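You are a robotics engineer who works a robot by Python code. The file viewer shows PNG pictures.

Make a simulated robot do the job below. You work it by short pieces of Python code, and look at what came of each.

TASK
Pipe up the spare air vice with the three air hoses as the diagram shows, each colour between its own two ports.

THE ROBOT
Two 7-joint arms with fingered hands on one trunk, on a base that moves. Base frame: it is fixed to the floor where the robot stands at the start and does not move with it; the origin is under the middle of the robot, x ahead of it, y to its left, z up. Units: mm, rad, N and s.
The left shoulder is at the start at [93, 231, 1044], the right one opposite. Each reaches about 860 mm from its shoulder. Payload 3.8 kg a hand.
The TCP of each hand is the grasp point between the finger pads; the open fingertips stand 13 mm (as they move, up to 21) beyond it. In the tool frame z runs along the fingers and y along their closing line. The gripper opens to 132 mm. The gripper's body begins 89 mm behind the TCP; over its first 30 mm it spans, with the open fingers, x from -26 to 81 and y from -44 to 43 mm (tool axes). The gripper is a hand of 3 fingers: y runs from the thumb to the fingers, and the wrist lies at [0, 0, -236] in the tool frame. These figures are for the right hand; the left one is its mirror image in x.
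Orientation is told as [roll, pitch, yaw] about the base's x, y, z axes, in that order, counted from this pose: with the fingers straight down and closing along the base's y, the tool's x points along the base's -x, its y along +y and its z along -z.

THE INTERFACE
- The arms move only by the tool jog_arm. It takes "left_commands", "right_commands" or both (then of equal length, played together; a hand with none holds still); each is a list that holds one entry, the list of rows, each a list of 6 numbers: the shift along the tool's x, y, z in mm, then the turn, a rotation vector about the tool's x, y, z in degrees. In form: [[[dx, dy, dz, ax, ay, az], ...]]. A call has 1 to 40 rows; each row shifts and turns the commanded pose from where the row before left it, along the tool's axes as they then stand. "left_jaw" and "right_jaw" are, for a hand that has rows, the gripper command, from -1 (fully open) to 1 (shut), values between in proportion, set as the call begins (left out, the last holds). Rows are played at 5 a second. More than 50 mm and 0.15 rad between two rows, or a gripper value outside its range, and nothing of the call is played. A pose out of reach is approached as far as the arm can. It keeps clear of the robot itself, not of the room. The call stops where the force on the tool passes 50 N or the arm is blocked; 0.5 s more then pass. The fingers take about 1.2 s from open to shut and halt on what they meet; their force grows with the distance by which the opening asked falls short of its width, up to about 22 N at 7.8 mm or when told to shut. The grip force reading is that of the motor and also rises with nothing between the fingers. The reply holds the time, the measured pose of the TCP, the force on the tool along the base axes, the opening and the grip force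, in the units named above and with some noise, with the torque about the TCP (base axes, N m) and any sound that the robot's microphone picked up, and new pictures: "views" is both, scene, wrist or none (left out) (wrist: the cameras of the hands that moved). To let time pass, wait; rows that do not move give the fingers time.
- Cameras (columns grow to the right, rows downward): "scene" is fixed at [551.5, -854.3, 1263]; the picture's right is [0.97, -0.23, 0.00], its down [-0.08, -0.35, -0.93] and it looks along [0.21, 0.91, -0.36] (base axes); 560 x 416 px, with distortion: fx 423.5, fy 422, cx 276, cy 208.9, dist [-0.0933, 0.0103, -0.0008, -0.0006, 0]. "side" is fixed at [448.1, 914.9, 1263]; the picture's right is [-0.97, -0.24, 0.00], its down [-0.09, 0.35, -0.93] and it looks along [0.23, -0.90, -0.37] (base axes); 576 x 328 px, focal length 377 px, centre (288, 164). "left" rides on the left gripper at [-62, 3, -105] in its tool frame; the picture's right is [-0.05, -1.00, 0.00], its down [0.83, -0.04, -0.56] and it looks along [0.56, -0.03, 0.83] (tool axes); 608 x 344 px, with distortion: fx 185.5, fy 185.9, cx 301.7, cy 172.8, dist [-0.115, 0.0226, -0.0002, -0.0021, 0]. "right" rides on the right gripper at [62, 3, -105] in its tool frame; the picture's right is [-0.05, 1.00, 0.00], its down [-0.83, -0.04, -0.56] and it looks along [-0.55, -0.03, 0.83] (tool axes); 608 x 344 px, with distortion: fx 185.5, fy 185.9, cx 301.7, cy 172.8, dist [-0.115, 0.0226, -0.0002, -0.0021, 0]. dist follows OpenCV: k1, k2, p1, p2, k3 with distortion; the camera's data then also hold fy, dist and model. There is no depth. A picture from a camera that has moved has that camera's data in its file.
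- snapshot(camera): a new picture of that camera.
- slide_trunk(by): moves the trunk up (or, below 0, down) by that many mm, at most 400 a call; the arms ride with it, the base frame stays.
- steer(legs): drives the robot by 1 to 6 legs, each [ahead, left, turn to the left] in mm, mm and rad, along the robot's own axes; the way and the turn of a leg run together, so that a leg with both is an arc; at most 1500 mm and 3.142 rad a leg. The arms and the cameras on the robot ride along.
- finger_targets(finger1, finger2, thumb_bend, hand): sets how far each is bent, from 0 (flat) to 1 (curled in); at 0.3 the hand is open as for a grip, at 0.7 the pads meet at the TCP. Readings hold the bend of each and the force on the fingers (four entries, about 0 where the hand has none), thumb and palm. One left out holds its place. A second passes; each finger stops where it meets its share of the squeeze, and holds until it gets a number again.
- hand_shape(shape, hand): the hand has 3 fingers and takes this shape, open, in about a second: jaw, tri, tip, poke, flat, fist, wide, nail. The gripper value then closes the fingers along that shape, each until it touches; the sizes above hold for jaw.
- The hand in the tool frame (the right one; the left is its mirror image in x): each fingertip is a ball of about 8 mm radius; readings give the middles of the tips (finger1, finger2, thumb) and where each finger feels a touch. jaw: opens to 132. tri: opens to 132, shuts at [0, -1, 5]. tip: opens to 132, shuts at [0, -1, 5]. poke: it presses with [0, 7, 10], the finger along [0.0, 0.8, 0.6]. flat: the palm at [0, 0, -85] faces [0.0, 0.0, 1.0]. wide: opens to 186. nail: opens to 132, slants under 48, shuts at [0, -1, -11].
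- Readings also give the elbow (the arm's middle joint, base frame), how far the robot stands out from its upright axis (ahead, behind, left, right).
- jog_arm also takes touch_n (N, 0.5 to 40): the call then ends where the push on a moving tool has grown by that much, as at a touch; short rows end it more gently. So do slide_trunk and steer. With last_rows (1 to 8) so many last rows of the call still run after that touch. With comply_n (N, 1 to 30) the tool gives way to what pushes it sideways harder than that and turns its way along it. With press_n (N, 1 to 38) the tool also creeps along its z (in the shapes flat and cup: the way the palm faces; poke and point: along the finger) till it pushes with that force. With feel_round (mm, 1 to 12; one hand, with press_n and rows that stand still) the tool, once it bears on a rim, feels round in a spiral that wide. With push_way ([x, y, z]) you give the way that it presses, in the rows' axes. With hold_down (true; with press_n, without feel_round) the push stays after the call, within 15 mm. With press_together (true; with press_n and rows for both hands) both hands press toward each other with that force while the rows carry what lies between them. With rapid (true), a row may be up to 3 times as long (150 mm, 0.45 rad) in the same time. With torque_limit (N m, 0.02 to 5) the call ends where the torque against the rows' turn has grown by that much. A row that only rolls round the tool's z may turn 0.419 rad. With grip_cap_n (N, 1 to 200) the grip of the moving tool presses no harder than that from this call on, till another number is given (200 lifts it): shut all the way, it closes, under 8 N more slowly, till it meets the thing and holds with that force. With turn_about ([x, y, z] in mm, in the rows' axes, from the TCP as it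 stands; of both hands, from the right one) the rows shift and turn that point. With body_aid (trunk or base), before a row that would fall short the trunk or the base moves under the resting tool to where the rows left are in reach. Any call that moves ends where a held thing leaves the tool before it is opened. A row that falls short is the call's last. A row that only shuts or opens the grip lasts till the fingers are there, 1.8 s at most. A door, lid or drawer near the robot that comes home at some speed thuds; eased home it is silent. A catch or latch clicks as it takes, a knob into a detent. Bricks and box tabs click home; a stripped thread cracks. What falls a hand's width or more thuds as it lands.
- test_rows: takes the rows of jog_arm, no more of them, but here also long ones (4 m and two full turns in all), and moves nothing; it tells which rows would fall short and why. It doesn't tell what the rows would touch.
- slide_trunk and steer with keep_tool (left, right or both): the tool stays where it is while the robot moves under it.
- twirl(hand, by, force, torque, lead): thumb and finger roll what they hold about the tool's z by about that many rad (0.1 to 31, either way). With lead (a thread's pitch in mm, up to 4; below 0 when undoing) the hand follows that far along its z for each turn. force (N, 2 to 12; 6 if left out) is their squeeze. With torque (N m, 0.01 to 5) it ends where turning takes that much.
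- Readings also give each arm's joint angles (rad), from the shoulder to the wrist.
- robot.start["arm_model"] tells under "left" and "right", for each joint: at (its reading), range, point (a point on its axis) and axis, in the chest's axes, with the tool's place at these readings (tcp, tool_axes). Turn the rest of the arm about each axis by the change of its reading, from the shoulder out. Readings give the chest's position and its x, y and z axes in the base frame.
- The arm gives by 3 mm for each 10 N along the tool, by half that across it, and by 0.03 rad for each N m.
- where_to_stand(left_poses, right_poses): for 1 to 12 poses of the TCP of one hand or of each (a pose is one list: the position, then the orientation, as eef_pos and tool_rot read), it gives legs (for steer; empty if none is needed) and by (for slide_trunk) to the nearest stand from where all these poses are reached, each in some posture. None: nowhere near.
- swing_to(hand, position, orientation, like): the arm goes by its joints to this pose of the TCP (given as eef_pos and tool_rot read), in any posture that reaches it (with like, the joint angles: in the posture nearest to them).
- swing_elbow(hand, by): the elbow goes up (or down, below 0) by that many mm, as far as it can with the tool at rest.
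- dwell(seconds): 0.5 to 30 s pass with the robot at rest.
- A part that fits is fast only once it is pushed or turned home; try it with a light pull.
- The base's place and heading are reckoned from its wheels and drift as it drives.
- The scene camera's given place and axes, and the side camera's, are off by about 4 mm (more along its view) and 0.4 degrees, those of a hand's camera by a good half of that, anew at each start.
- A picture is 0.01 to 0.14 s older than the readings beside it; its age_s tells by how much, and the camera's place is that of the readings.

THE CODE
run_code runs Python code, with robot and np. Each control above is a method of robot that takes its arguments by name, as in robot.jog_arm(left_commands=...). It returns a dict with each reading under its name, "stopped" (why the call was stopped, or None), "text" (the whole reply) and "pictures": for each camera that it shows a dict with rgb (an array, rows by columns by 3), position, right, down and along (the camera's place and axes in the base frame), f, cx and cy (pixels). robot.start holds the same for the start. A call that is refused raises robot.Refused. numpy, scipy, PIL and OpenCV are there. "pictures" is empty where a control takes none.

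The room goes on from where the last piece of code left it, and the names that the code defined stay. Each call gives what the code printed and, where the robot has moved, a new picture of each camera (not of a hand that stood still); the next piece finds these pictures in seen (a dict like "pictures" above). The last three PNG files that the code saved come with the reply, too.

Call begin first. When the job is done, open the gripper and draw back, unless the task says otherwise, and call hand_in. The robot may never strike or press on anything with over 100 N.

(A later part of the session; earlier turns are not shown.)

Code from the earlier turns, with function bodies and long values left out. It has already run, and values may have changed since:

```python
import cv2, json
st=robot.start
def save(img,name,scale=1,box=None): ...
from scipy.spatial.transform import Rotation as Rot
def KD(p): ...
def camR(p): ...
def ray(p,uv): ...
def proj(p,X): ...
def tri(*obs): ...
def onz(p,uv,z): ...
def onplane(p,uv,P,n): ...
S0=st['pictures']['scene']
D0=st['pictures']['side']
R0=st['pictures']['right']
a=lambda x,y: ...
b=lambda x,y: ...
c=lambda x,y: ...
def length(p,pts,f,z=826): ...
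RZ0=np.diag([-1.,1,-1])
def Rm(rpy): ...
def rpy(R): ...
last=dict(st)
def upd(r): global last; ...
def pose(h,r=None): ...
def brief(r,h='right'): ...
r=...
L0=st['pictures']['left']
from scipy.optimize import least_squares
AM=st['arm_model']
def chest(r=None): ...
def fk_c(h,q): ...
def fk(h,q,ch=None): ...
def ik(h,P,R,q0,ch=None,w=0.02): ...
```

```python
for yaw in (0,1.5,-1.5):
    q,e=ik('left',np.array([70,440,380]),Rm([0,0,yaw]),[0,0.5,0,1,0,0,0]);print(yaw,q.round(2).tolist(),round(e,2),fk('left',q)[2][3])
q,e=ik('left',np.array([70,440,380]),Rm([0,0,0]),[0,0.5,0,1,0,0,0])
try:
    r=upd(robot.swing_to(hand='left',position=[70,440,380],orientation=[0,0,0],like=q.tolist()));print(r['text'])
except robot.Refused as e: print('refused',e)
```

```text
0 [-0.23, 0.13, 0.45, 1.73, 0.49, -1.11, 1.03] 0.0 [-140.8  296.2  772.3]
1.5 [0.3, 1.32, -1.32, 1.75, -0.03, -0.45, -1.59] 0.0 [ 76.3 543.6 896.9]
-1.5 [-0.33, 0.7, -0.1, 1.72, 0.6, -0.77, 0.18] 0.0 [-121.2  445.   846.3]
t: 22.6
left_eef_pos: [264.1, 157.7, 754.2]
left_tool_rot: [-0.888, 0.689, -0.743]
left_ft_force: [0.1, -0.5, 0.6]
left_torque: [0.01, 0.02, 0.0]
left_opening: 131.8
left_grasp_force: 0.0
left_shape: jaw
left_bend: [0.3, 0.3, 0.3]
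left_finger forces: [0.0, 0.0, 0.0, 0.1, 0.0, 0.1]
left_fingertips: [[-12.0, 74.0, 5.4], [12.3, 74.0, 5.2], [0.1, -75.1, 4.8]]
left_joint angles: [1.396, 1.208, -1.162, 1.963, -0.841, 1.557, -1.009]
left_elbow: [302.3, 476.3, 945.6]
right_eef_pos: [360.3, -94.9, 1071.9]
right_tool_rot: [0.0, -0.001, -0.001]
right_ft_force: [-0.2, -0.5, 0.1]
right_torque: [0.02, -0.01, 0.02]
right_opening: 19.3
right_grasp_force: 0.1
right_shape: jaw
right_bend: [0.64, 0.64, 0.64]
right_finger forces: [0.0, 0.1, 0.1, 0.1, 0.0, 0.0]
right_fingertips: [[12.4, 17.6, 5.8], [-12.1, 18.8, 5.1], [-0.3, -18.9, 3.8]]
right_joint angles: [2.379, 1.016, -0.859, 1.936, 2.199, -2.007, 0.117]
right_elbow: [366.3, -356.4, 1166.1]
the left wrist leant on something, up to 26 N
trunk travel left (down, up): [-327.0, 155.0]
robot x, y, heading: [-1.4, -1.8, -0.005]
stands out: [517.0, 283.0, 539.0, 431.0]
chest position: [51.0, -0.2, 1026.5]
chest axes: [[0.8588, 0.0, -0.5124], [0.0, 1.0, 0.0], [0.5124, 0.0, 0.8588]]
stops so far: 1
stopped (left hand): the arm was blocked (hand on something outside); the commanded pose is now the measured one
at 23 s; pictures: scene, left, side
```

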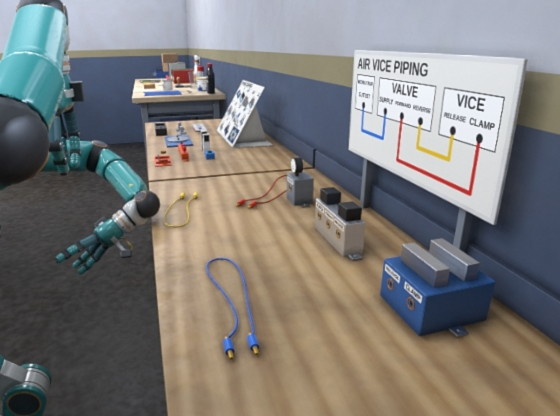

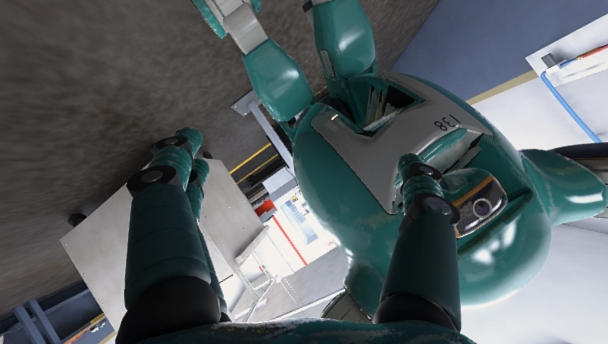

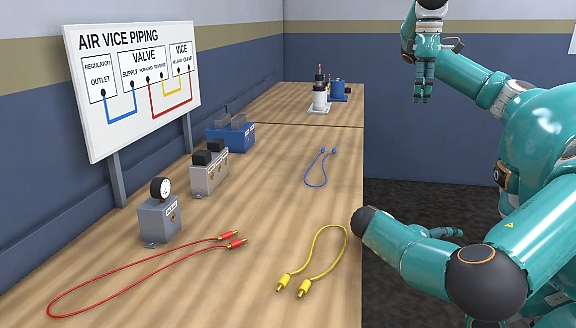

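```python
def rows_to(P0,R0_,P1,R1,step=30,astep=0.12,nmin=1):
    P0=np.array(P0,float);P1=np.array(P1,float)
    rv=Rot.from_matrix(R0_.T@R1).as_rotvec()
    n=int(max(nmin,np.ceil(np.linalg.norm(P1-P0)/step),np.ceil(np.linalg.norm(rv)/astep)))
    rows=[];R=R0_.copy();dR=Rot.from_rotvec(rv/n).as_matrix()
    for i in range(n):
        rows.append(list(map(float,np.r_[R.T@(P1-P0)/n,np.degrees(rv/n)])));R=R@dR
    return rows
def jog(h,rows,jaw=None,**kw):
    k={h+'_commands':[rows]}
    if jaw is not None:k[h+'_jaw']=float(jaw)
    return upd(robot.jog_arm(**k,**kw))
def extra(r):
    keys=set(st.keys())|{'left_mean force','right_mean force'}
    return [l for l in r['text'].split('\n') if l.split(':')[0] not in keys and 'joints allow' not in l]
def brief(r,h='right'):
    print('t',r['t'],'pos',r[h+'_eef_pos'],'rot',r[h+'_tool_rot'],'F',r.get(h+'_mean force',r[h+'_ft_force']),'T',r[h+'_torque'],'open',r[h+'_opening'],'grip',r[h+'_grasp_force'],extra(r))
print(fk('left',last['left_joint angles'])[2])
P,R=pose('left')
r=jog('left',rows_to(P,R,P+[-25,10,50],R,step=12))
brief(r,'left');print(fk('left',last['left_joint angles'])[2],r['left_joint angles'],r['stands out'])
```

```text
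[[  68.2  173.7 1016.3]
 [  93.6  237.7 1019.8]
 [ 150.5  313.6 1000.6]
 [ 304.2  472.4  946.2]
 [ 369.9  404.   915.7]
 [ 458.3  227.7  870.1]
 [ 413.2  211.2  843.3]]
t 24.1 pos [238.2, 167.5, 804.5] rot [-0.887, 0.689, -0.742] F [-0.4, -0.1, 0.0] T [-0.01, 0.01, 0.01] open 131.8 grip 0.1 ['stops so far: 1']
[[  68.1  173.7 1016.3]
 [  93.8  237.6 1020.1]
 [ 144.9  319.  1009.4]
 [ 287.8  493.1  976.7]
 [ 351.4  419.9  953.9]
 [ 431.9  237.2  920.2]
 [ 386.8  220.8  893.3]] [1.414, 1.328, -1.096, 2.131, -0.754, 1.545, -0.934] [491.0, 283.0, 559.0, 431.0]
at 24 s; pictures: scene, left, side
```

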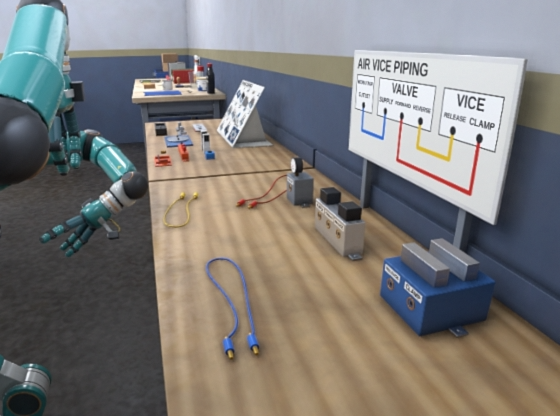

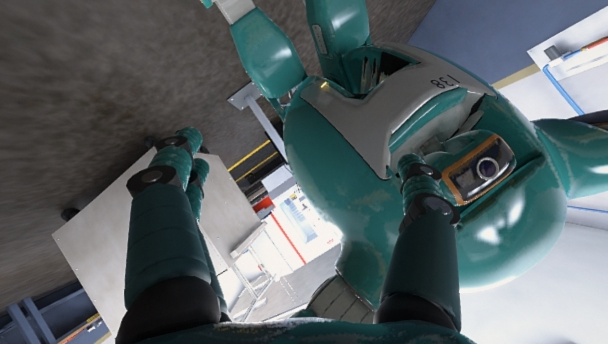

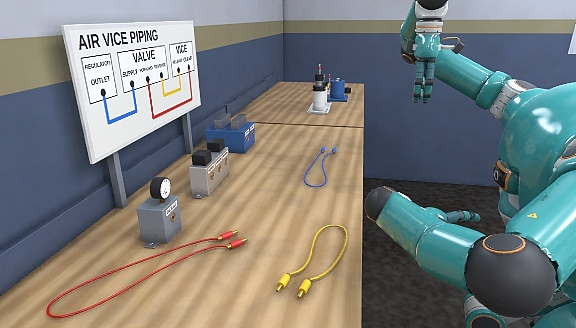

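```python
q0=np.array(last['left_joint angles'])
def simj(h,qa,qb,n=6):
    for s in np.linspace(0,1,n):
        p,R,pts=fk(h,qa+(qb-qa)*s);print(round(s,2),'tcp',p,'wrist',pts[5],'elbow',pts[3])
qm=q0.copy();qm[0]=0.7
simj('left',q0,qm,4)
print(fk('left',qm)[0],rpy(fk('left',qm)[1]).round(2).tolist())
qm2=np.array([0.6,1.3,-1.1,1.6,-0.5,0.3,-0.9])
simj('left',q0,qm2,6)
```

```text
0.0 tcp [238.2 166.5 804.7] wrist [431.9 237.2 920.2] elbow [287.8 493.1 976.7]
0.33 tcp [186.  183.5 771.8] wrist [396.6 263.1 843.9] elbow [255.  507.5 942. ]
0.67 tcp [126.9 198.1 752.2] wrist [343.6 288.9 778.6] elbow [214.4 520.8 916.3]
1.0 tcp [ 64.2 209.4 747. ] wrist [275.8 313.  728. ] elbow [168.4 532.2 900.9]
[ 64.2 209.4 747. ] [-1.78, 1.18, -1.31]
0.0 tcp [238.2 166.5 804.7] wrist [431.9 237.2 920.2] elbow [287.8 493.1 976.7]
0.2 tcp [268.  130.9 762.7] wrist [433.  272.  856.2] elbow [267.1 502.2 950.7]
0.4 tcp [308.1 122.1 703.8] wrist [418.4 311.7 792. ] elbow [242.  511.  928.4]
0.6 tcp [343.1 147.6 627.1] wrist [387.6 355.  731.3] elbow [213.3 519.2 910.4]
0.8 tcp [356.9 209.7 539.6] wrist [341.3 400.6 678. ] elbow [181.6 526.5 897.2]
1.0 tcp [337.1 304.9 455.4] wrist [281.  447.1 635.7] elbow [147.7 532.9 889.3]
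at 24 s; pictures: none, as the robot has not moved
```

```python
def path_rows(h,wps,step=30,astep=0.12):
    P,R=pose(h);rows=[]
    for P1,R1 in wps:
        R1=R if R1 is None else R1
        rows+=rows_to(P,R,P1,R1,step,astep);P,R=np.array(P1,float),R1
    return rows
def test(h,rows):
    t=robot.test_rows(**{h+'_commands':[rows]});return t['text']
rows=path_rows('left',[([215,330,800],None),([110,420,700],None)],step=25)
print(test('left',rows))
r=jog('left',rows);brief(r,'left');print(fk('left',last['left_joint angles'])[2],r['left_joint angles'],r['stands out'])
rows=path_rows('left',[([60,430,560],Rm([-0.5,0.4,-0.6])),([70,440,380],Rm([0,0,-0.5]))],step=25)
print(test('left',rows))
```

```text
every row is in reach
left fingertips at the last pose, as now bent (base frame): [[118.0, 471.0, 646.0], [104.0, 483.0, 661.0], [103.0, 358.0, 744.0]]
t 27.5 pos [111.4, 420.5, 702.7] rot [-0.892, 0.69, -0.743] F [0.5, -0.4, 0.9] T [0.04, -0.01, 0.0] open 131.8 grip 0.1 ['stops so far: 1']
[[  68.2  173.6 1016.3]
 [  84.5  240.6 1014.1]
 [  99.8  333.4 1036.9]
 [ 152.6  552.7 1066.6]
 [ 209.2  551.6  984.5]
 [ 305.4  491.6  816.9]
 [ 260.2  475.1  790.2]] [0.838, 1.852, -1.248, 1.988, -1.0, 1.47, -1.866] [440.0, 283.0, 622.0, 431.0]
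every row is in reach
left fingertips at the last pose, as now bent (base frame): [[116.0, 498.0, 373.0], [95.0, 510.0, 373.0], [34.0, 373.0, 373.0]]
at 27 s; pictures: scene, left, side
```

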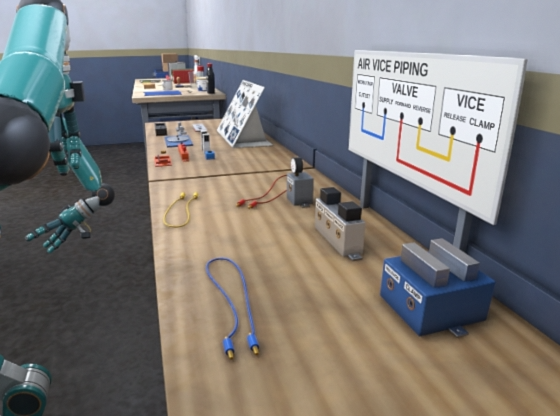

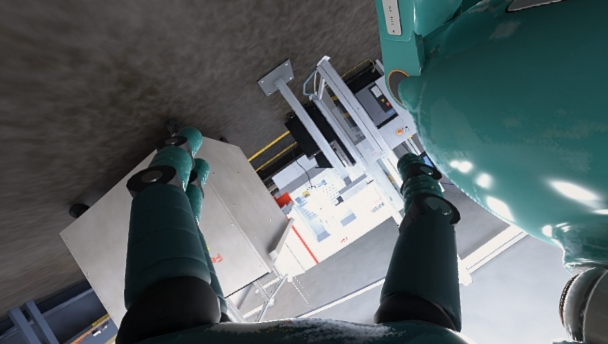

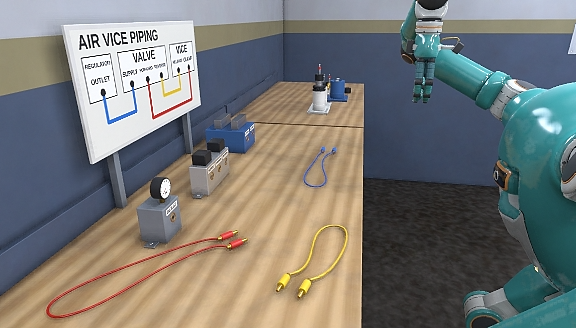

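```python
rows=path_rows('left',[([40,430,560],Rm([-0.5,0.4,-0.6])),([20,420,380],Rm([0,0,-0.5]))],step=25)
r=jog('left',rows,jaw=0.6);brief(r,'left');print(fk('left',last['left_joint angles'])[2],r['left_joint angles'],r['stands out'])
```

```text
t 31.0 pos [20.2, 421.1, 376.7] rot [0.004, 0.001, -0.5] F [-0.3, -0.2, 0.1] T [-0.02, 0.05, -0.02] open 25.7 grip 0.0 ['stops so far: 1']
[[  68.6  173.7 1014.6]
 [  63.9  242.4 1018.4]
 [  19.5  322.2  986.4]
 [ -75.6  502.1  884.5]
 [ -52.8  491.9  788. ]
 [  20.9  421.3  613.2]
 [  20.9  421.6  558.1]] [-0.295, 0.988, -0.536, 1.742, -2.862, 0.532, -1.302] [441.0, 283.0, 579.0, 430.0]
at 31 s; pictures: scene, left, side
```

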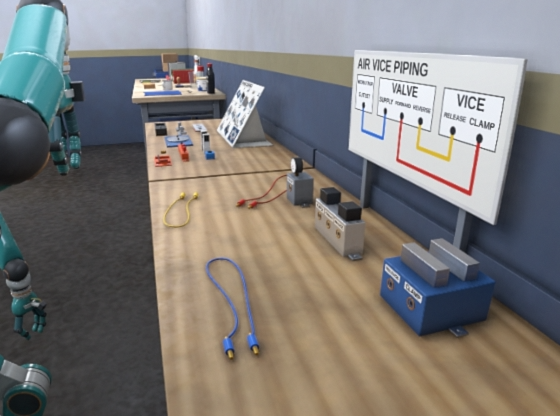

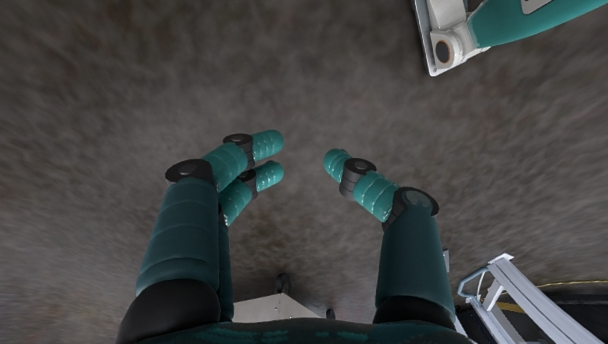

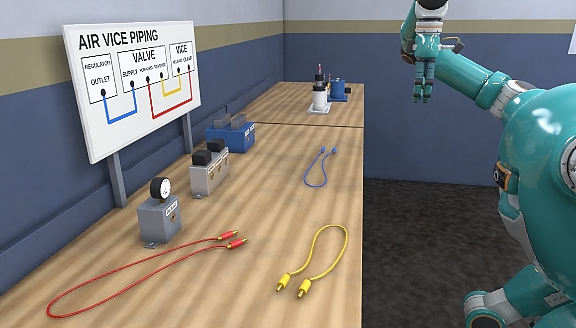

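```python
r=upd(robot.steer(legs=[[100,300,0],[0,0,0.067],[100,0,0]]))
brief(r);print(r['robot x, y, heading'],r['chest position'],r['stands out'])
```

```text
t 35.8 pos [563.2, 221.3, 1072.4] rot [-0.001, 0.0, 0.061] F [0.0, -0.3, -0.1] T [-0.01, -0.02, 0.04] open 19.3 grip 0.1 ['stops so far: 1']
[198.2, 293.0, 0.059] [249.0, 297.0, 1025.0] [440.0, 284.0, 578.0, 430.0]
at 36 s; pictures: scene, right, left, side
```

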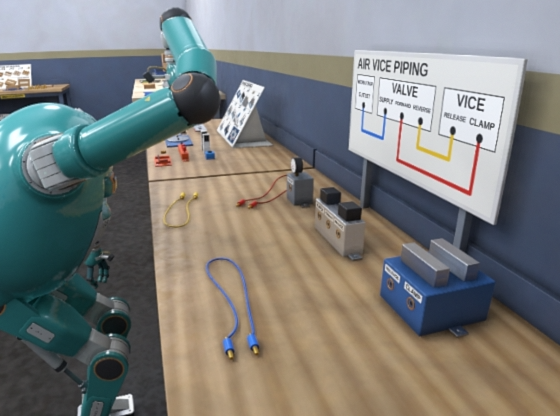

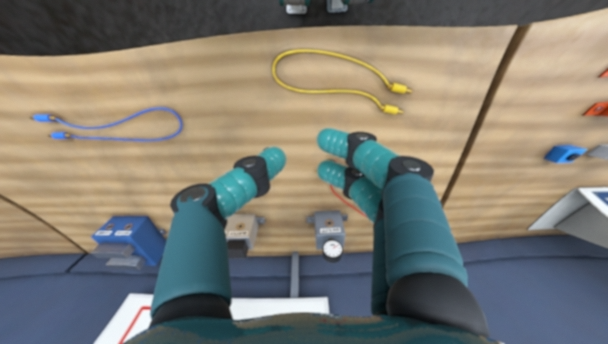

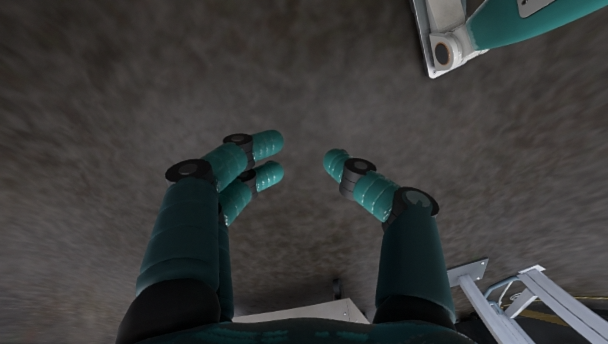

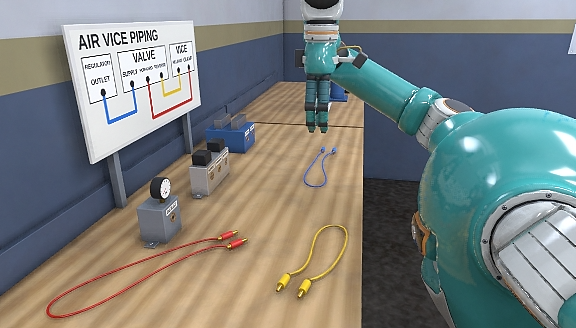

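```python
H='right';YB=0.062
def go(wps,jaw=None,step=30,astep=0.12,settle=1,check=True,**kw):
    rows=path_rows(H,wps,step,astep)
    if check:
        t=test(H,rows[:40])
        if not t.startswith('every row'): print('TEST:',t); return None
    rows=rows+[[0.]*6]*settle
    while rows:
        r=jog(H,rows[:40],jaw,**kw);rows=rows[40:]
        if r['stopped']: break
    return r
def snap(cam='right'):
    r=robot.snapshot(camera=cam);return r['pictures'][cam]
def flip(p): return np.ascontiguousarray(p['rgb'][::-1,::-1])
RB=Rm([0,0,YB])
r=go([([700,60,1000],RB),([780,4,900],RB)],jaw=-0.6);brief(r);print(r['right_joint angles'],r['right_elbow'],r['chest position'])
V1=snap()
save(flip(V1),'a.png',5,(180,60,430,240))
```

```text
t 38.9 pos [778.8, 4.4, 901.5] rot [0.005, 0.0, 0.062] F [-0.6, 0.6, 0.0] T [-0.03, 0.03, -0.01] open 103.7 grip 0.1 ['stops so far: 1']
[2.103, 1.428, -1.346, 1.557, 1.791, -1.66, -0.951] [528.8, -161.0, 1104.7] [249.5, 297.1, 1025.0]
at 39 s; pictures: scene, right, side, a.png
```

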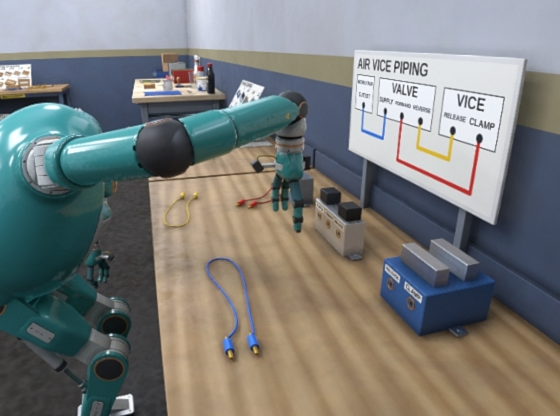

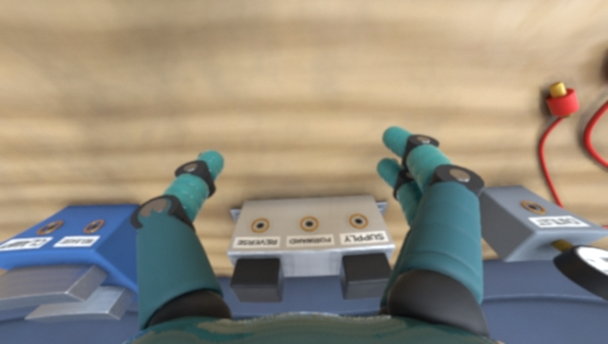

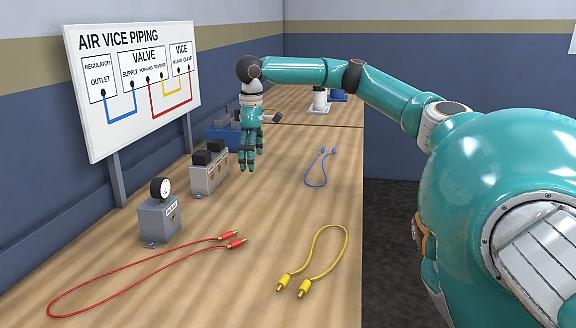

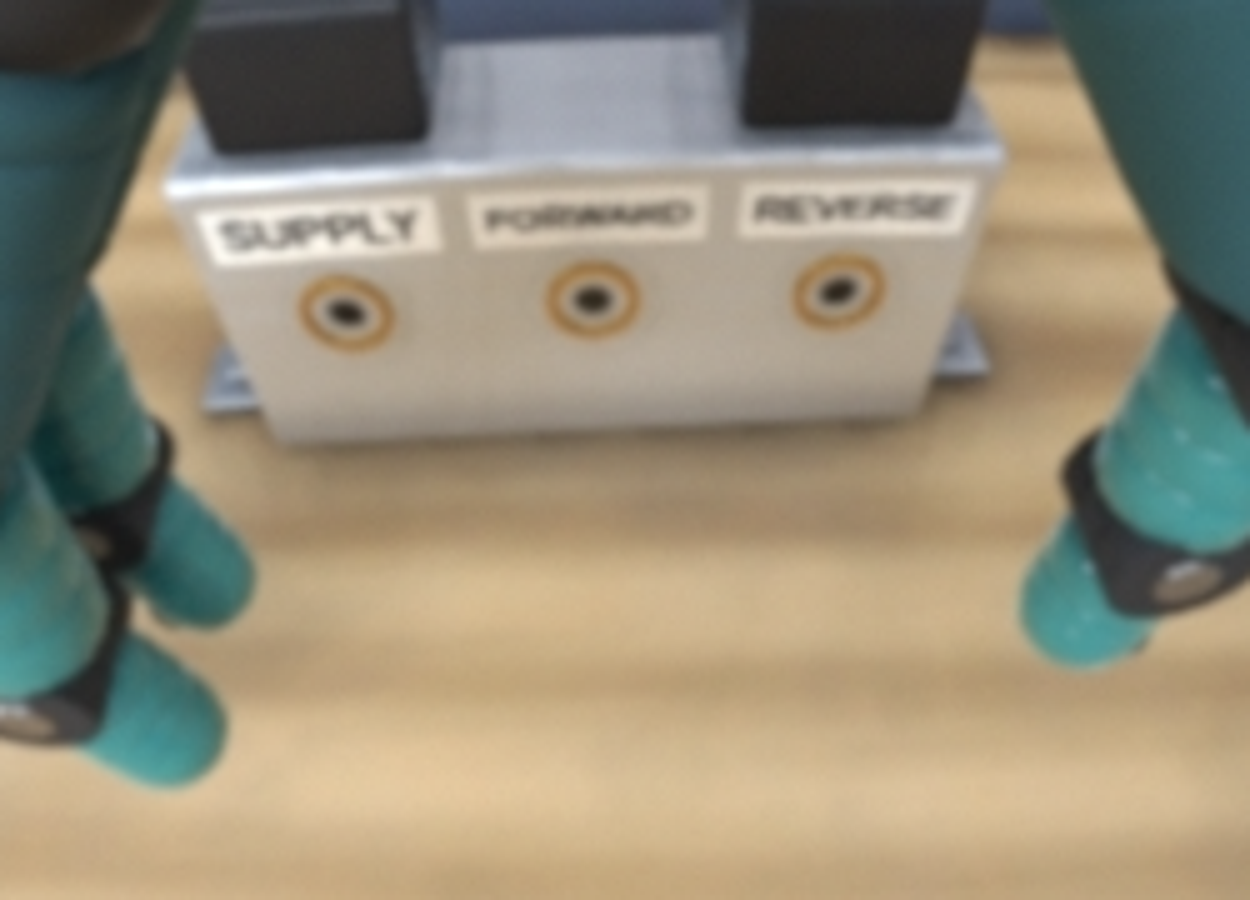

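```python
def hole(p,uv,rad=4,it=3):
    g=p['rgb'].astype(float).mean(2);u,v=uv
    for _ in range(it):
        x0,y0=int(round(u)),int(round(v));w=int(rad+2)
        ys,xs=np.mgrid[y0-w:y0+w+1,x0-w:x0+w+1];G=g[ys,xs];m=(xs-u)**2+(ys-v)**2<=rad**2
        thr=(G[m].min()+np.percentile(G[m],85))/2
        W=np.clip(thr-G,0,None)*m
        u,v=(W*xs).sum()/W.sum(),(W*ys).sum()/W.sum()
    return np.array([u,v])
def findhole(p,X,search=6,rad=4):
    u,v=proj(p,X);g=cv2.GaussianBlur(p['rgb'].astype(np.float32).mean(2),(0,0),1.3)
    x0,y0=int(round(u)),int(round(v));sub=g[y0-search:y0+search+1,x0-search:x0+search+1]
    j,i=np.unravel_index(sub.argmin(),sub.shape)
    return hole(p,(x0-search+i,y0-search+j),rad)
PORT=dict(outlet=[857.8,292.9,868.5],supply=[872.4,67.1,868.5],fwd=[875.6,9.6,868.5],rev=[879.1,-46.5,868.5],release=[894.1,-270.5,868.5],clamp=[896.8,-335.2,868.5])
PORT={k:np.array(v) for k,v in PORT.items()}
views=[V1]
for P in ([815,8,870],[790,50,860],[790,-40,860],[820,8,930]):
    r=go([(P,RB)],jaw=-1,settle=3);brief(r);views.append(snap())
for k in ('supply','fwd','rev'):
    obs=[(p,findhole(p,PORT[k])) for p in views]
    print(k,*tri(*obs),[ (o[1]-proj(o[0],PORT[k])) for o in obs])
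save(flip(views[1]),'a.png',5,(180,60,430,240))
save(flip(views[3]),'b.png',4,(350,40,608,240))
```

```text
t 40.0 pos [814.6, 7.8, 868.8] rot [-0.001, -0.001, 0.06] F [0.04, 0.04, -0.08] T [-0.03, 0.0, 0.0] open 131.3 grip 0.0 ['stops so far: 1']
t 41.1 pos [790.6, 47.5, 861.0] rot [-0.001, -0.001, 0.06] F [-0.14, 0.04, 0.29] T [0.05, -0.01, 0.0] open 131.3 grip 0.1 ['stops so far: 1']
t 42.4 pos [793.9, -39.1, 859.5] rot [0.001, -0.001, 0.06] F [0.01, -0.11, 0.48] T [0.0, 0.0, -0.01] open 131.3 grip 0.0 ['stops so far: 1']
t 43.7 pos [817.6, 9.6, 931.4] rot [0.001, 0.0, 0.069] F [0.11, 0.1, 0.35] T [-0.01, 0.02, -0.03] open 131.3 grip 0.1 ['stops so far: 1']
supply [873.8  66.9 867.3] [0.9 2.7 2.3 9.4 3.5] [array([-0.2, -0.7]), array([ 1.4, -2.1]), array([ 1. , -2.5]), array([-7.8,  7.7]), array([ 1.2, -2.2])]
fwd [874.1  13.4 868. ] [1.5 0.3 0.4 0.4 0.7] [array([ 2.6, -0.2]), array([ 4.7, -1.4]), array([ 4.5, -1.7]), array([ 4.4, -2.1]), array([ 3.8, -1.9])]
rev [882.9 -41.8 863. ] [2.4 1.4 3.4 1.5 1.9] [array([ 3.8, -0. ]), array([ 6., -1.]), array([11.6, -4.5]), array([ 6.5, -1.6]), array([ 4.8, -1.7])]
at 44 s; pictures: scene, right, side, a.png, b.png
```

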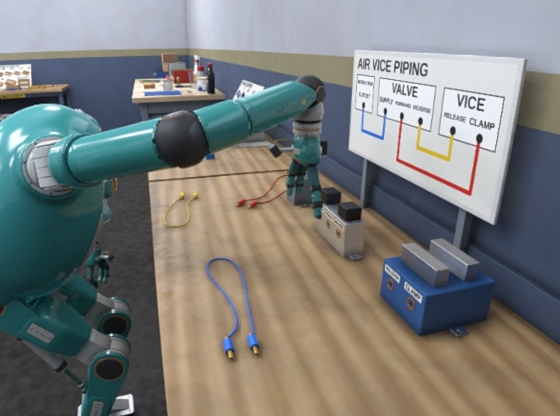

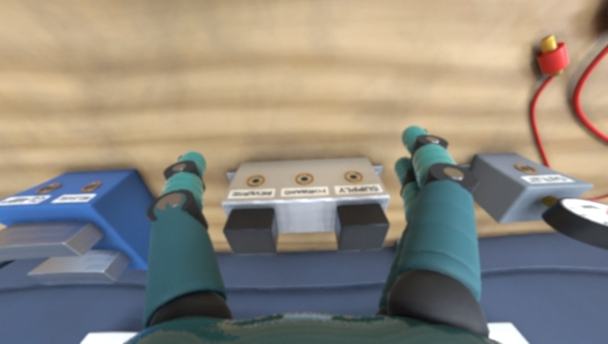

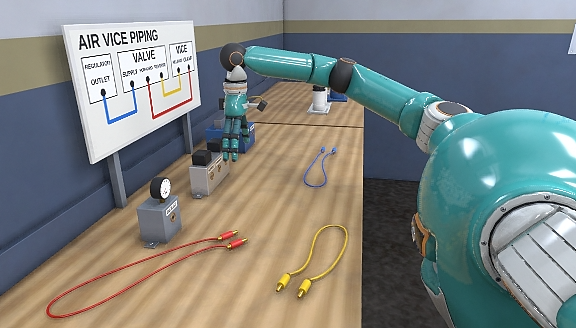

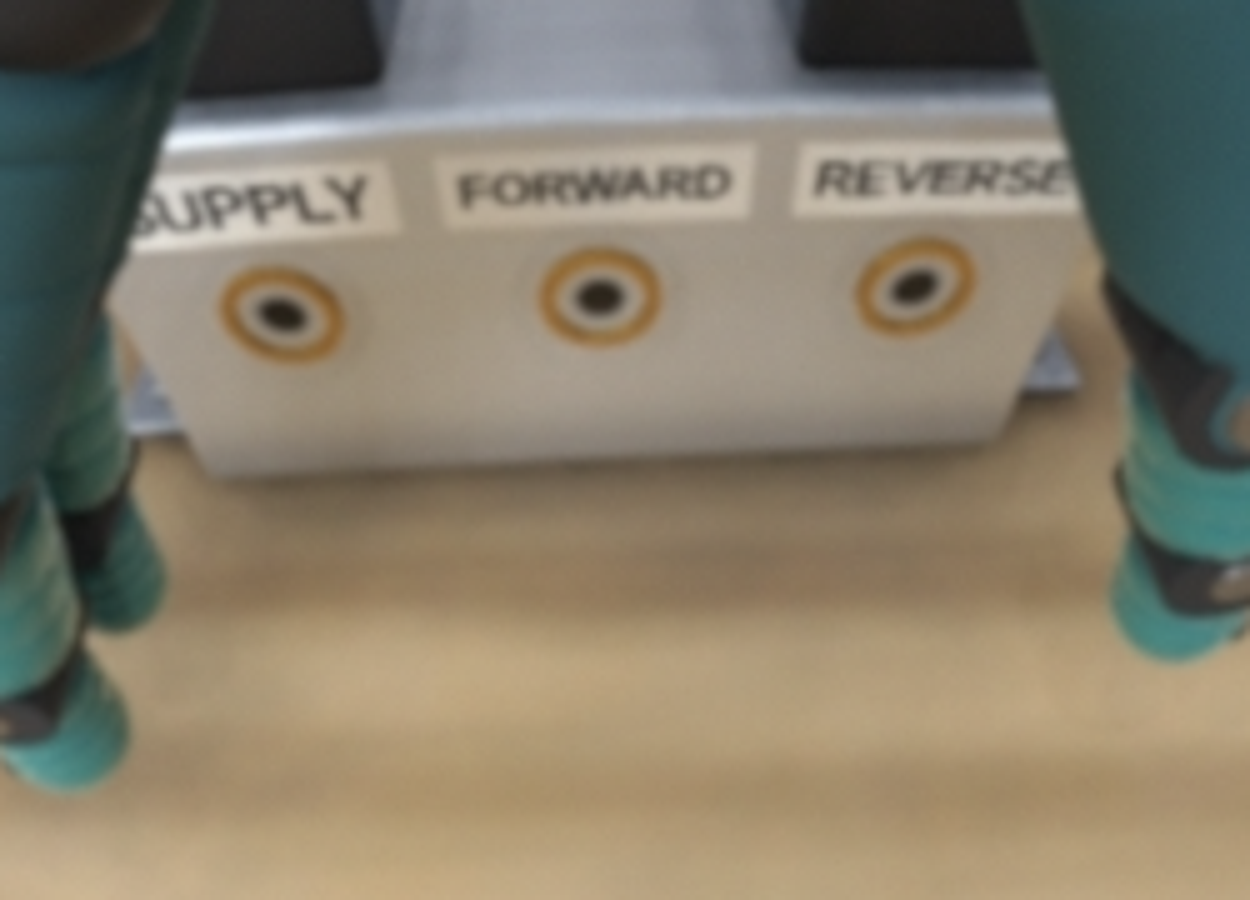

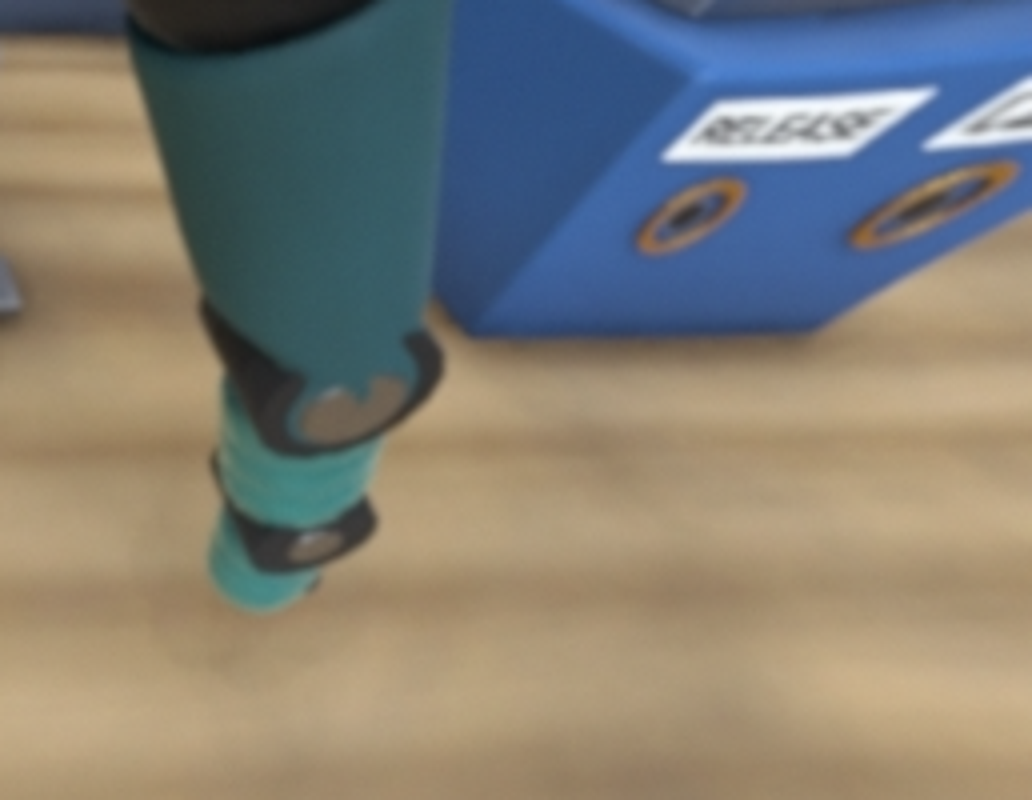

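```python
def rtri(obs,thr=1.2):
    obs=list(obs)
    while True:
        X,e=tri(*obs)
        if e.max()<thr or len(obs)<=2: return X,e
        obs.pop(int(e.argmax()))
for k in ('supply','fwd','rev'):
    obs=[(p,findhole(p,PORT[k]+[-1.5,4,0])) for p in views]
    print(k,*rtri(obs,1.6))
yr=np.arctan2(-0.78,-0.63)
RR=Rm([0,0,yr])
r=go([([780,30,960],RB),([740,275,930],RR)],jaw=0,settle=3);brief(r);print(r['right_joint angles'],r['right_elbow'])
W1=snap()
save(flip(W1),'a.png',5,(180,110,430,290))
```

```text
supply [870.3  67.6 868. ] [1.5 0.3 0.6 0.7]
fwd [874.1  13.4 868. ] [1.5 0.3 0.4 0.4 0.7]
rev [876.5 -40.8 869.4] [1.3 0.3 0.7 0.5]
t 48.8 pos [739.7, 274.7, 925.3] rot [-0.002, -0.003, -2.246] F [-0.05, 0.13, 0.04] T [-0.02, 0.02, -0.03] open 65.4 grip 0.1 ['stops so far: 1']
[2.386, 0.867, -1.496, 1.504, 1.925, -1.583, 1.883] [605.5, 4.6, 1147.7]
at 49 s; pictures: scene, right, side, a.png
```

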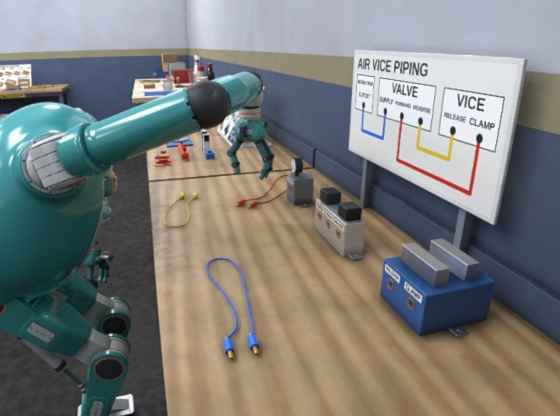

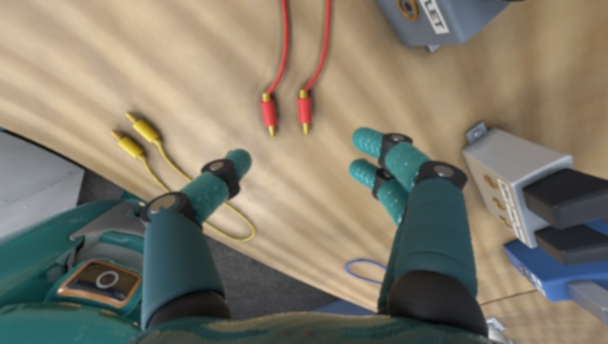

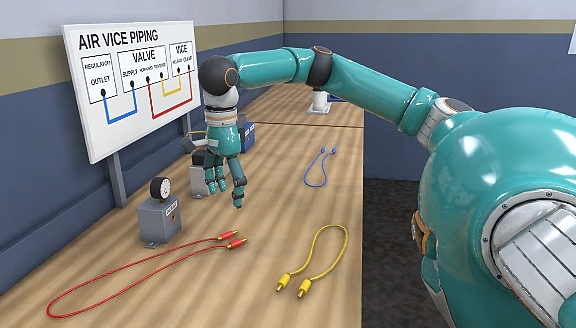

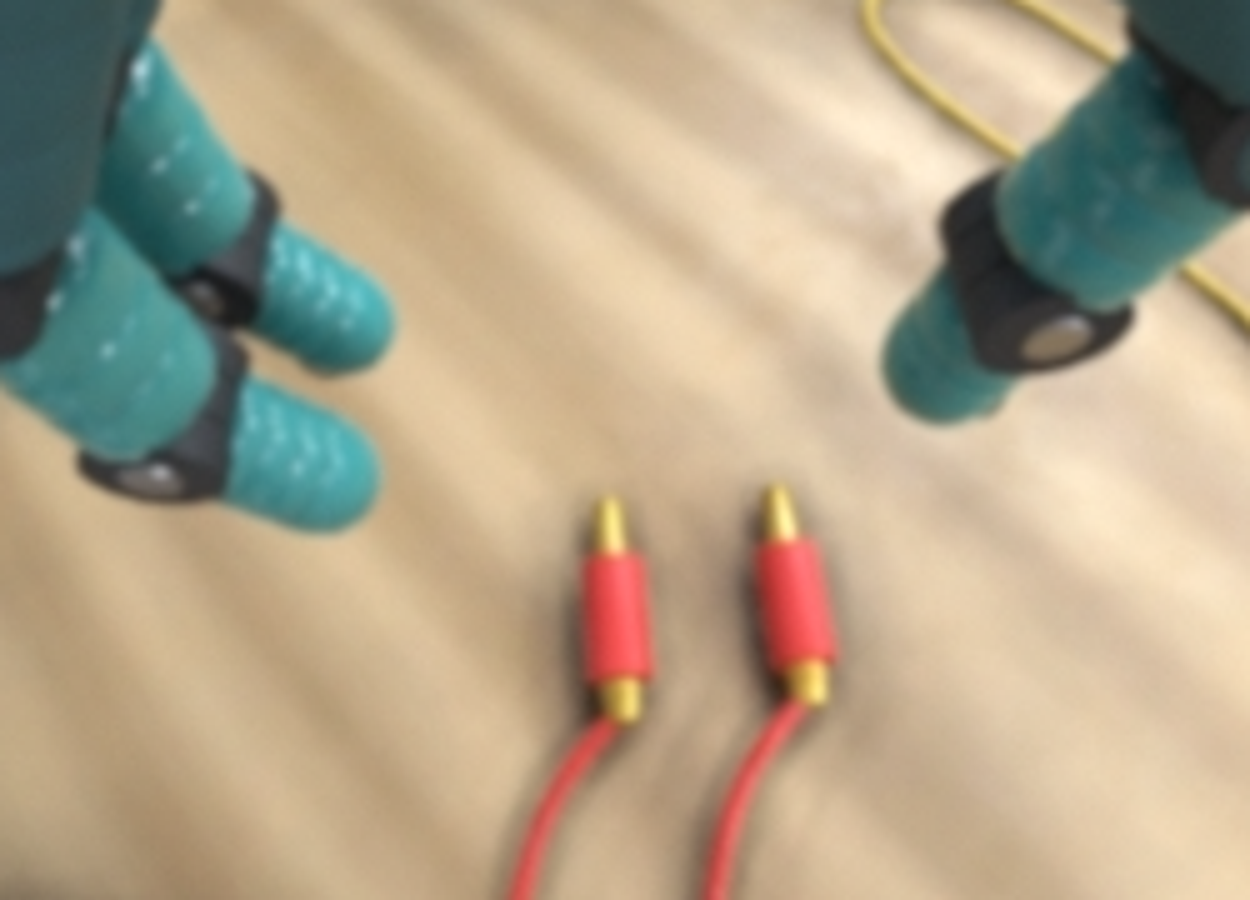

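```python
def fc(x,y,s=5,box=(180,110)): return (607-(box[0]+(x+.5)/s-.5),343-(box[1]+(y+.5)/s-.5))
r=go([([750,287,868],RR)],jaw=0.2,settle=3);brief(r)
W2=snap()
save(flip(W2),'a.png',8,(230,130,380,250))
for n,uv in [('tip',(611,497)),('front',(615,555)),('rear',(620,678)),('end',(625,720)),('l',(585,620)),('r',(650,620))]:
    print(n,onz(W1,fc(*uv),832))
```

```text
t 50.1 pos [748.5, 286.1, 867.9] rot [-0.002, -0.003, -2.246] F [0.08, -0.06, -0.61] T [-0.02, 0.0, -0.01] open 52.5 grip 0.1 ['stops so far: 1']
tip [729.4 259.7 832. ]
front [737.7 270.5 832. ]
rear [754.4 291.  832. ]
end [759.2 297.9 832. ]
l [752. 277. 832.]
r [741.6 286.2 832. ]
at 50 s; pictures: scene, right, side, a.png
```

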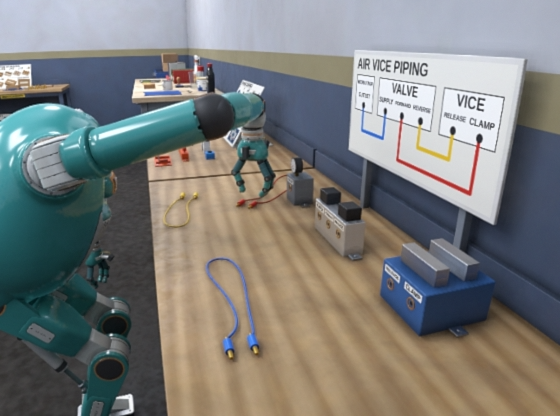

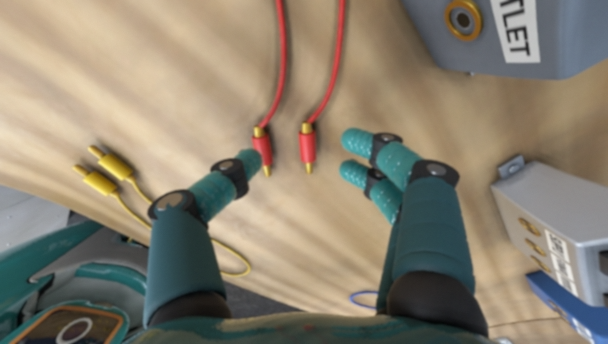

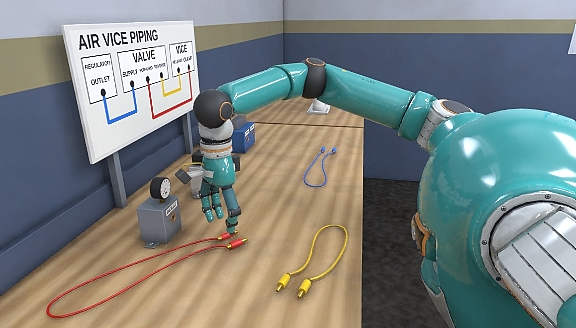

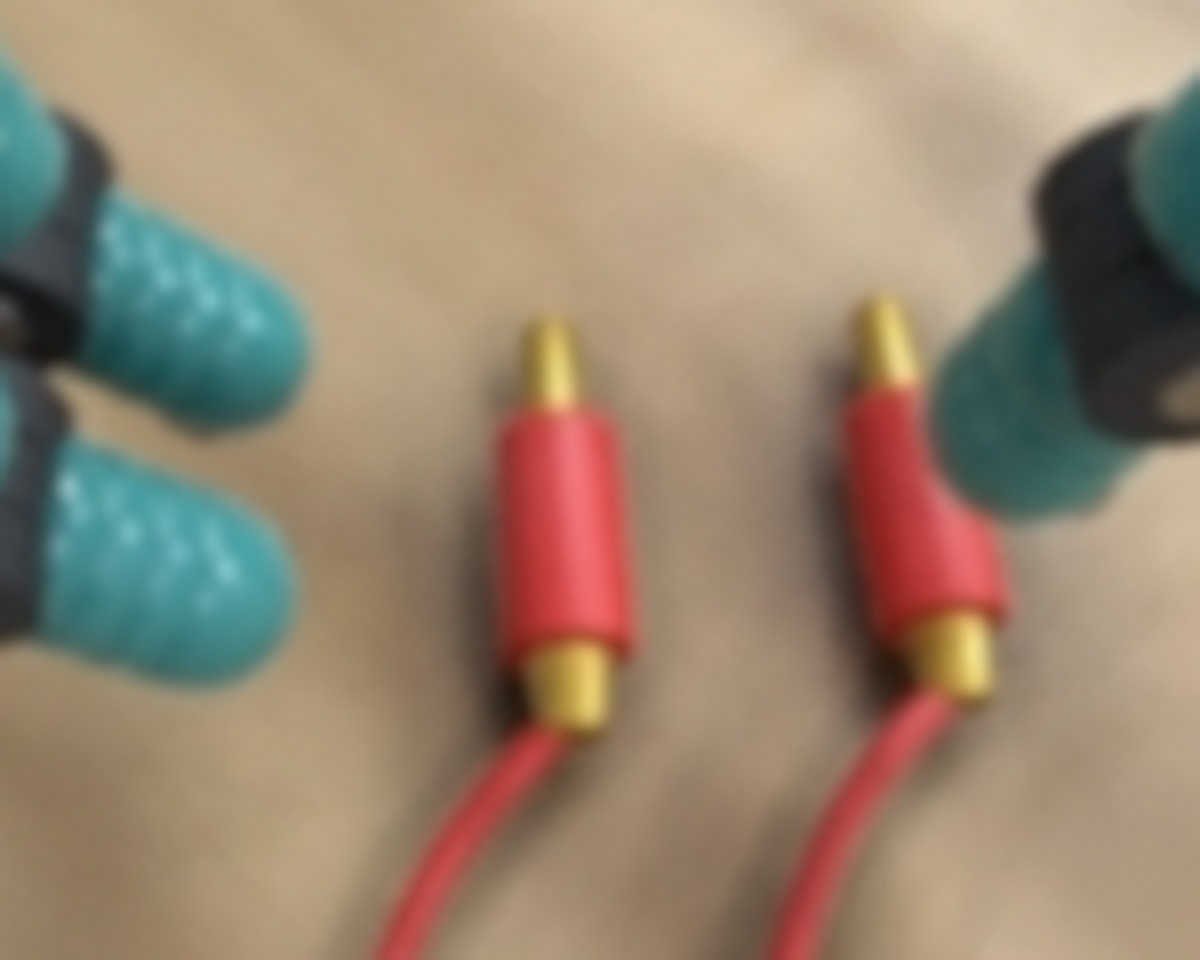

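```python
f8=lambda x,y:fc(x,y,8,(230,130))
for n,u,v in [('tip',(611,497),(550,318)),('front',(615,555),(558,412)),('rear',(620,678),(570,645)),('end',(625,720),(578,738))]:
    print(n,*tri((W1,fc(*u)),(W2,f8(*v))),onz(W2,f8(*v),831))
print(np.linalg.norm(onz(W2,f8(500,540),831)-onz(W2,f8(630,540),831)),np.linalg.norm(onz(W2,f8(526,385),831)-onz(W2,f8(582,385),831)),np.linalg.norm(onz(W2,f8(530,680),831)-onz(W2,f8(613,680),831)))
P,R=pose(H)
r=go([(P+R@[-35,45,0],RR)],jaw=-0.6,settle=4);brief(r)
W3=snap()
save(flip(W3),'a.png',8,(280,160,430,280))
```

```text
tip [730.6 259.7 833.9] [1. 1.] [730.2 257.6 831. ]
front [739.8 271.7 838.5] [0.8 0.8] [737.7 267.8 831. ]
rear [755.5 291.3 836.5] [0.6 0.6] [754.6 289.2 831. ]
end [759.6 297.2 830. ] [0.8 0.8] [760.4 297.  831. ]
13.678597573566568 6.282044341894662 8.283861484792125
t 51.4 pos [762.1, 230.2, 868.3] rot [0.006, 0.004, -2.256] F [0.03, 0.09, -0.02] T [-0.02, 0.01, -0.02] open 103.5 grip 0.1 ['stops so far: 1']
at 51 s; pictures: scene, right, side, a.png
```

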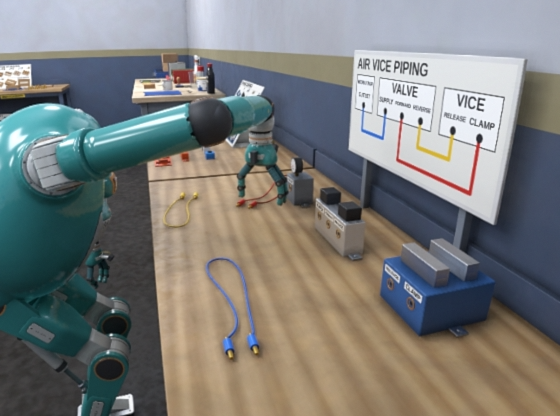

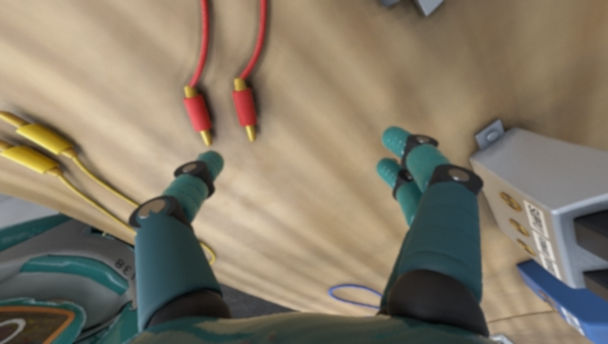

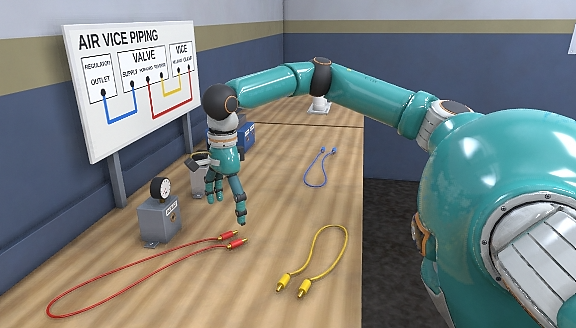

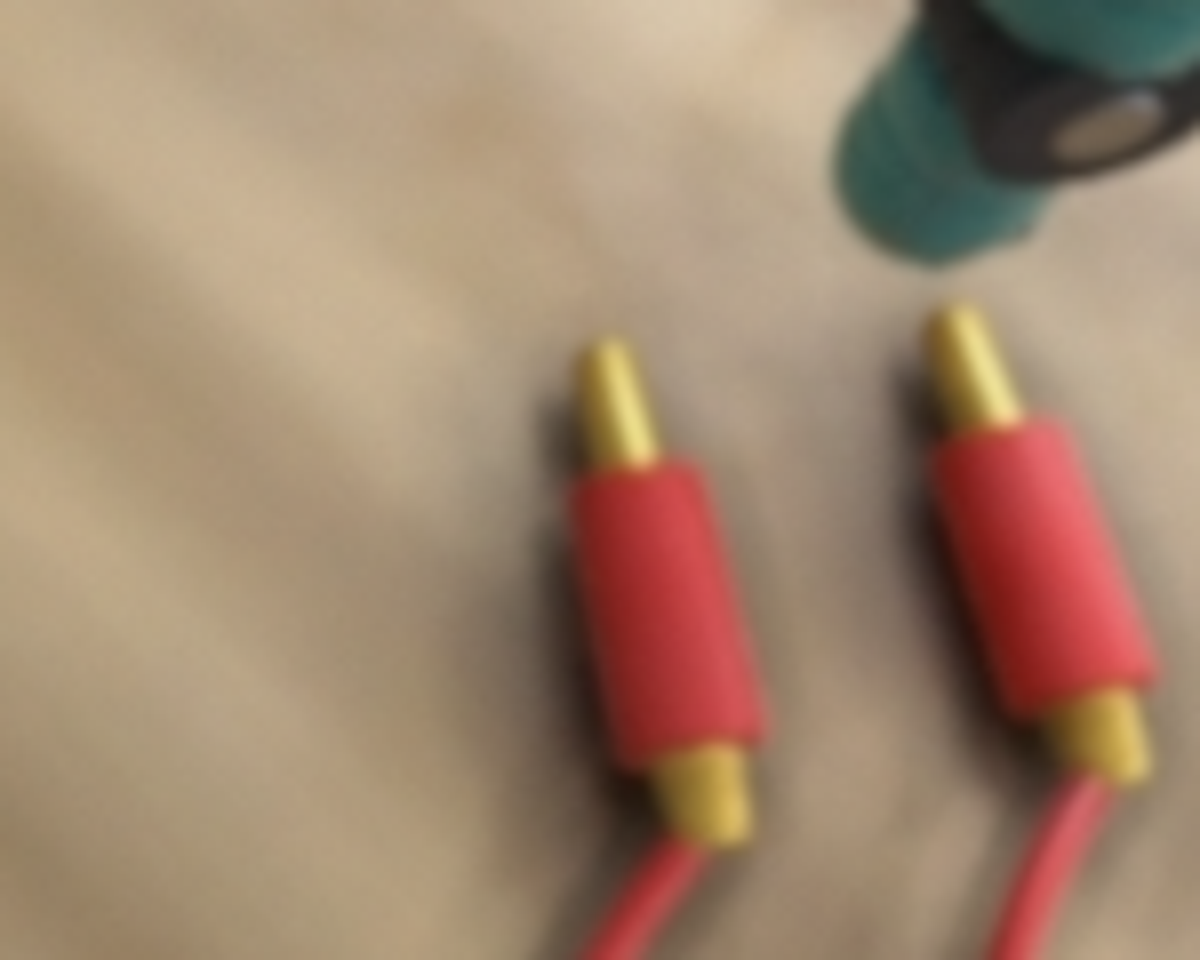

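```python
g8=lambda x,y:fc(x,y,8,(280,160))
for n,u,v,w in [('tip',(611,497),(550,318),(603,342)),('front',(615,555),(558,412),(636,467)),('rear',(620,678),(570,645),(697,748)),('end',(625,720),(578,738),(722,845))]:
    print(n,*tri((W1,fc(*u)),(W2,f8(*v)),(W3,g8(*w))))
def colmask(p,col):
    x=p['rgb'].astype(np.float32);R_,G_,B_=x[...,0],x[...,1],x[...,2]
    if col=='red': return np.clip(((R_-G_)/(R_+G_+20)-0.16)/0.14,0,1)
    if col=='blue': return np.clip(((B_-G_)/(B_+G_+20)-0.02)/0.14,0,1)*(B_>R_+25)
    if col=='yellow': return np.clip(((G_-B_)/(G_+B_+20)-0.2)/0.15,0,1)
def topview(p,C,yaw,z=831.5,half=45,res=0.1):
    # ortho picture on plane z; up = direction yaw
    n=int(2*half/res);u=(np.arange(n)-n/2+.5)*res
    f=np.array([np.cos(yaw),np.sin(yaw),0]);rt=np.array([np.sin(yaw),-np.cos(yaw),0])
    X=np.array([C[0],C[1],z])+u[None,:,None]*rt-u[:,None,None]*f
    uv=proj(p,X.reshape(-1,3)).reshape(n,n,2).astype(np.float32)
    im=cv2.remap(p['rgb'],uv[...,0],uv[...,1],cv2.INTER_CUBIC).copy()
    for k in range(-40,41,10):
        i=int(n/2+k/res);cv2.line(im,(i,0),(i,n),(0,0,0) if k else (0,255,0),1);cv2.line(im,(0,i),(n,i),(0,0,0) if k else (0,255,0),1)
    return im
C=[747.0,280.3];yr=np.arctan2(-0.795,-0.607)
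save(np.hstack([topview(p,C,yr,res=0.18) for p in (W1,W2,W3)]),'a.png')
```

```text
tip [729.7 258.4 830.8] [1.2 0.9 0.3]
front [738.4 269.6 832.7] [1.2 0.9 0.6]
rear [754.8 290.3 832.2] [0.8 0.7 0.3]
end [759.6 297.3 830.4] [0.7 0.8 0.1]
at 51 s; pictures: a.png
```

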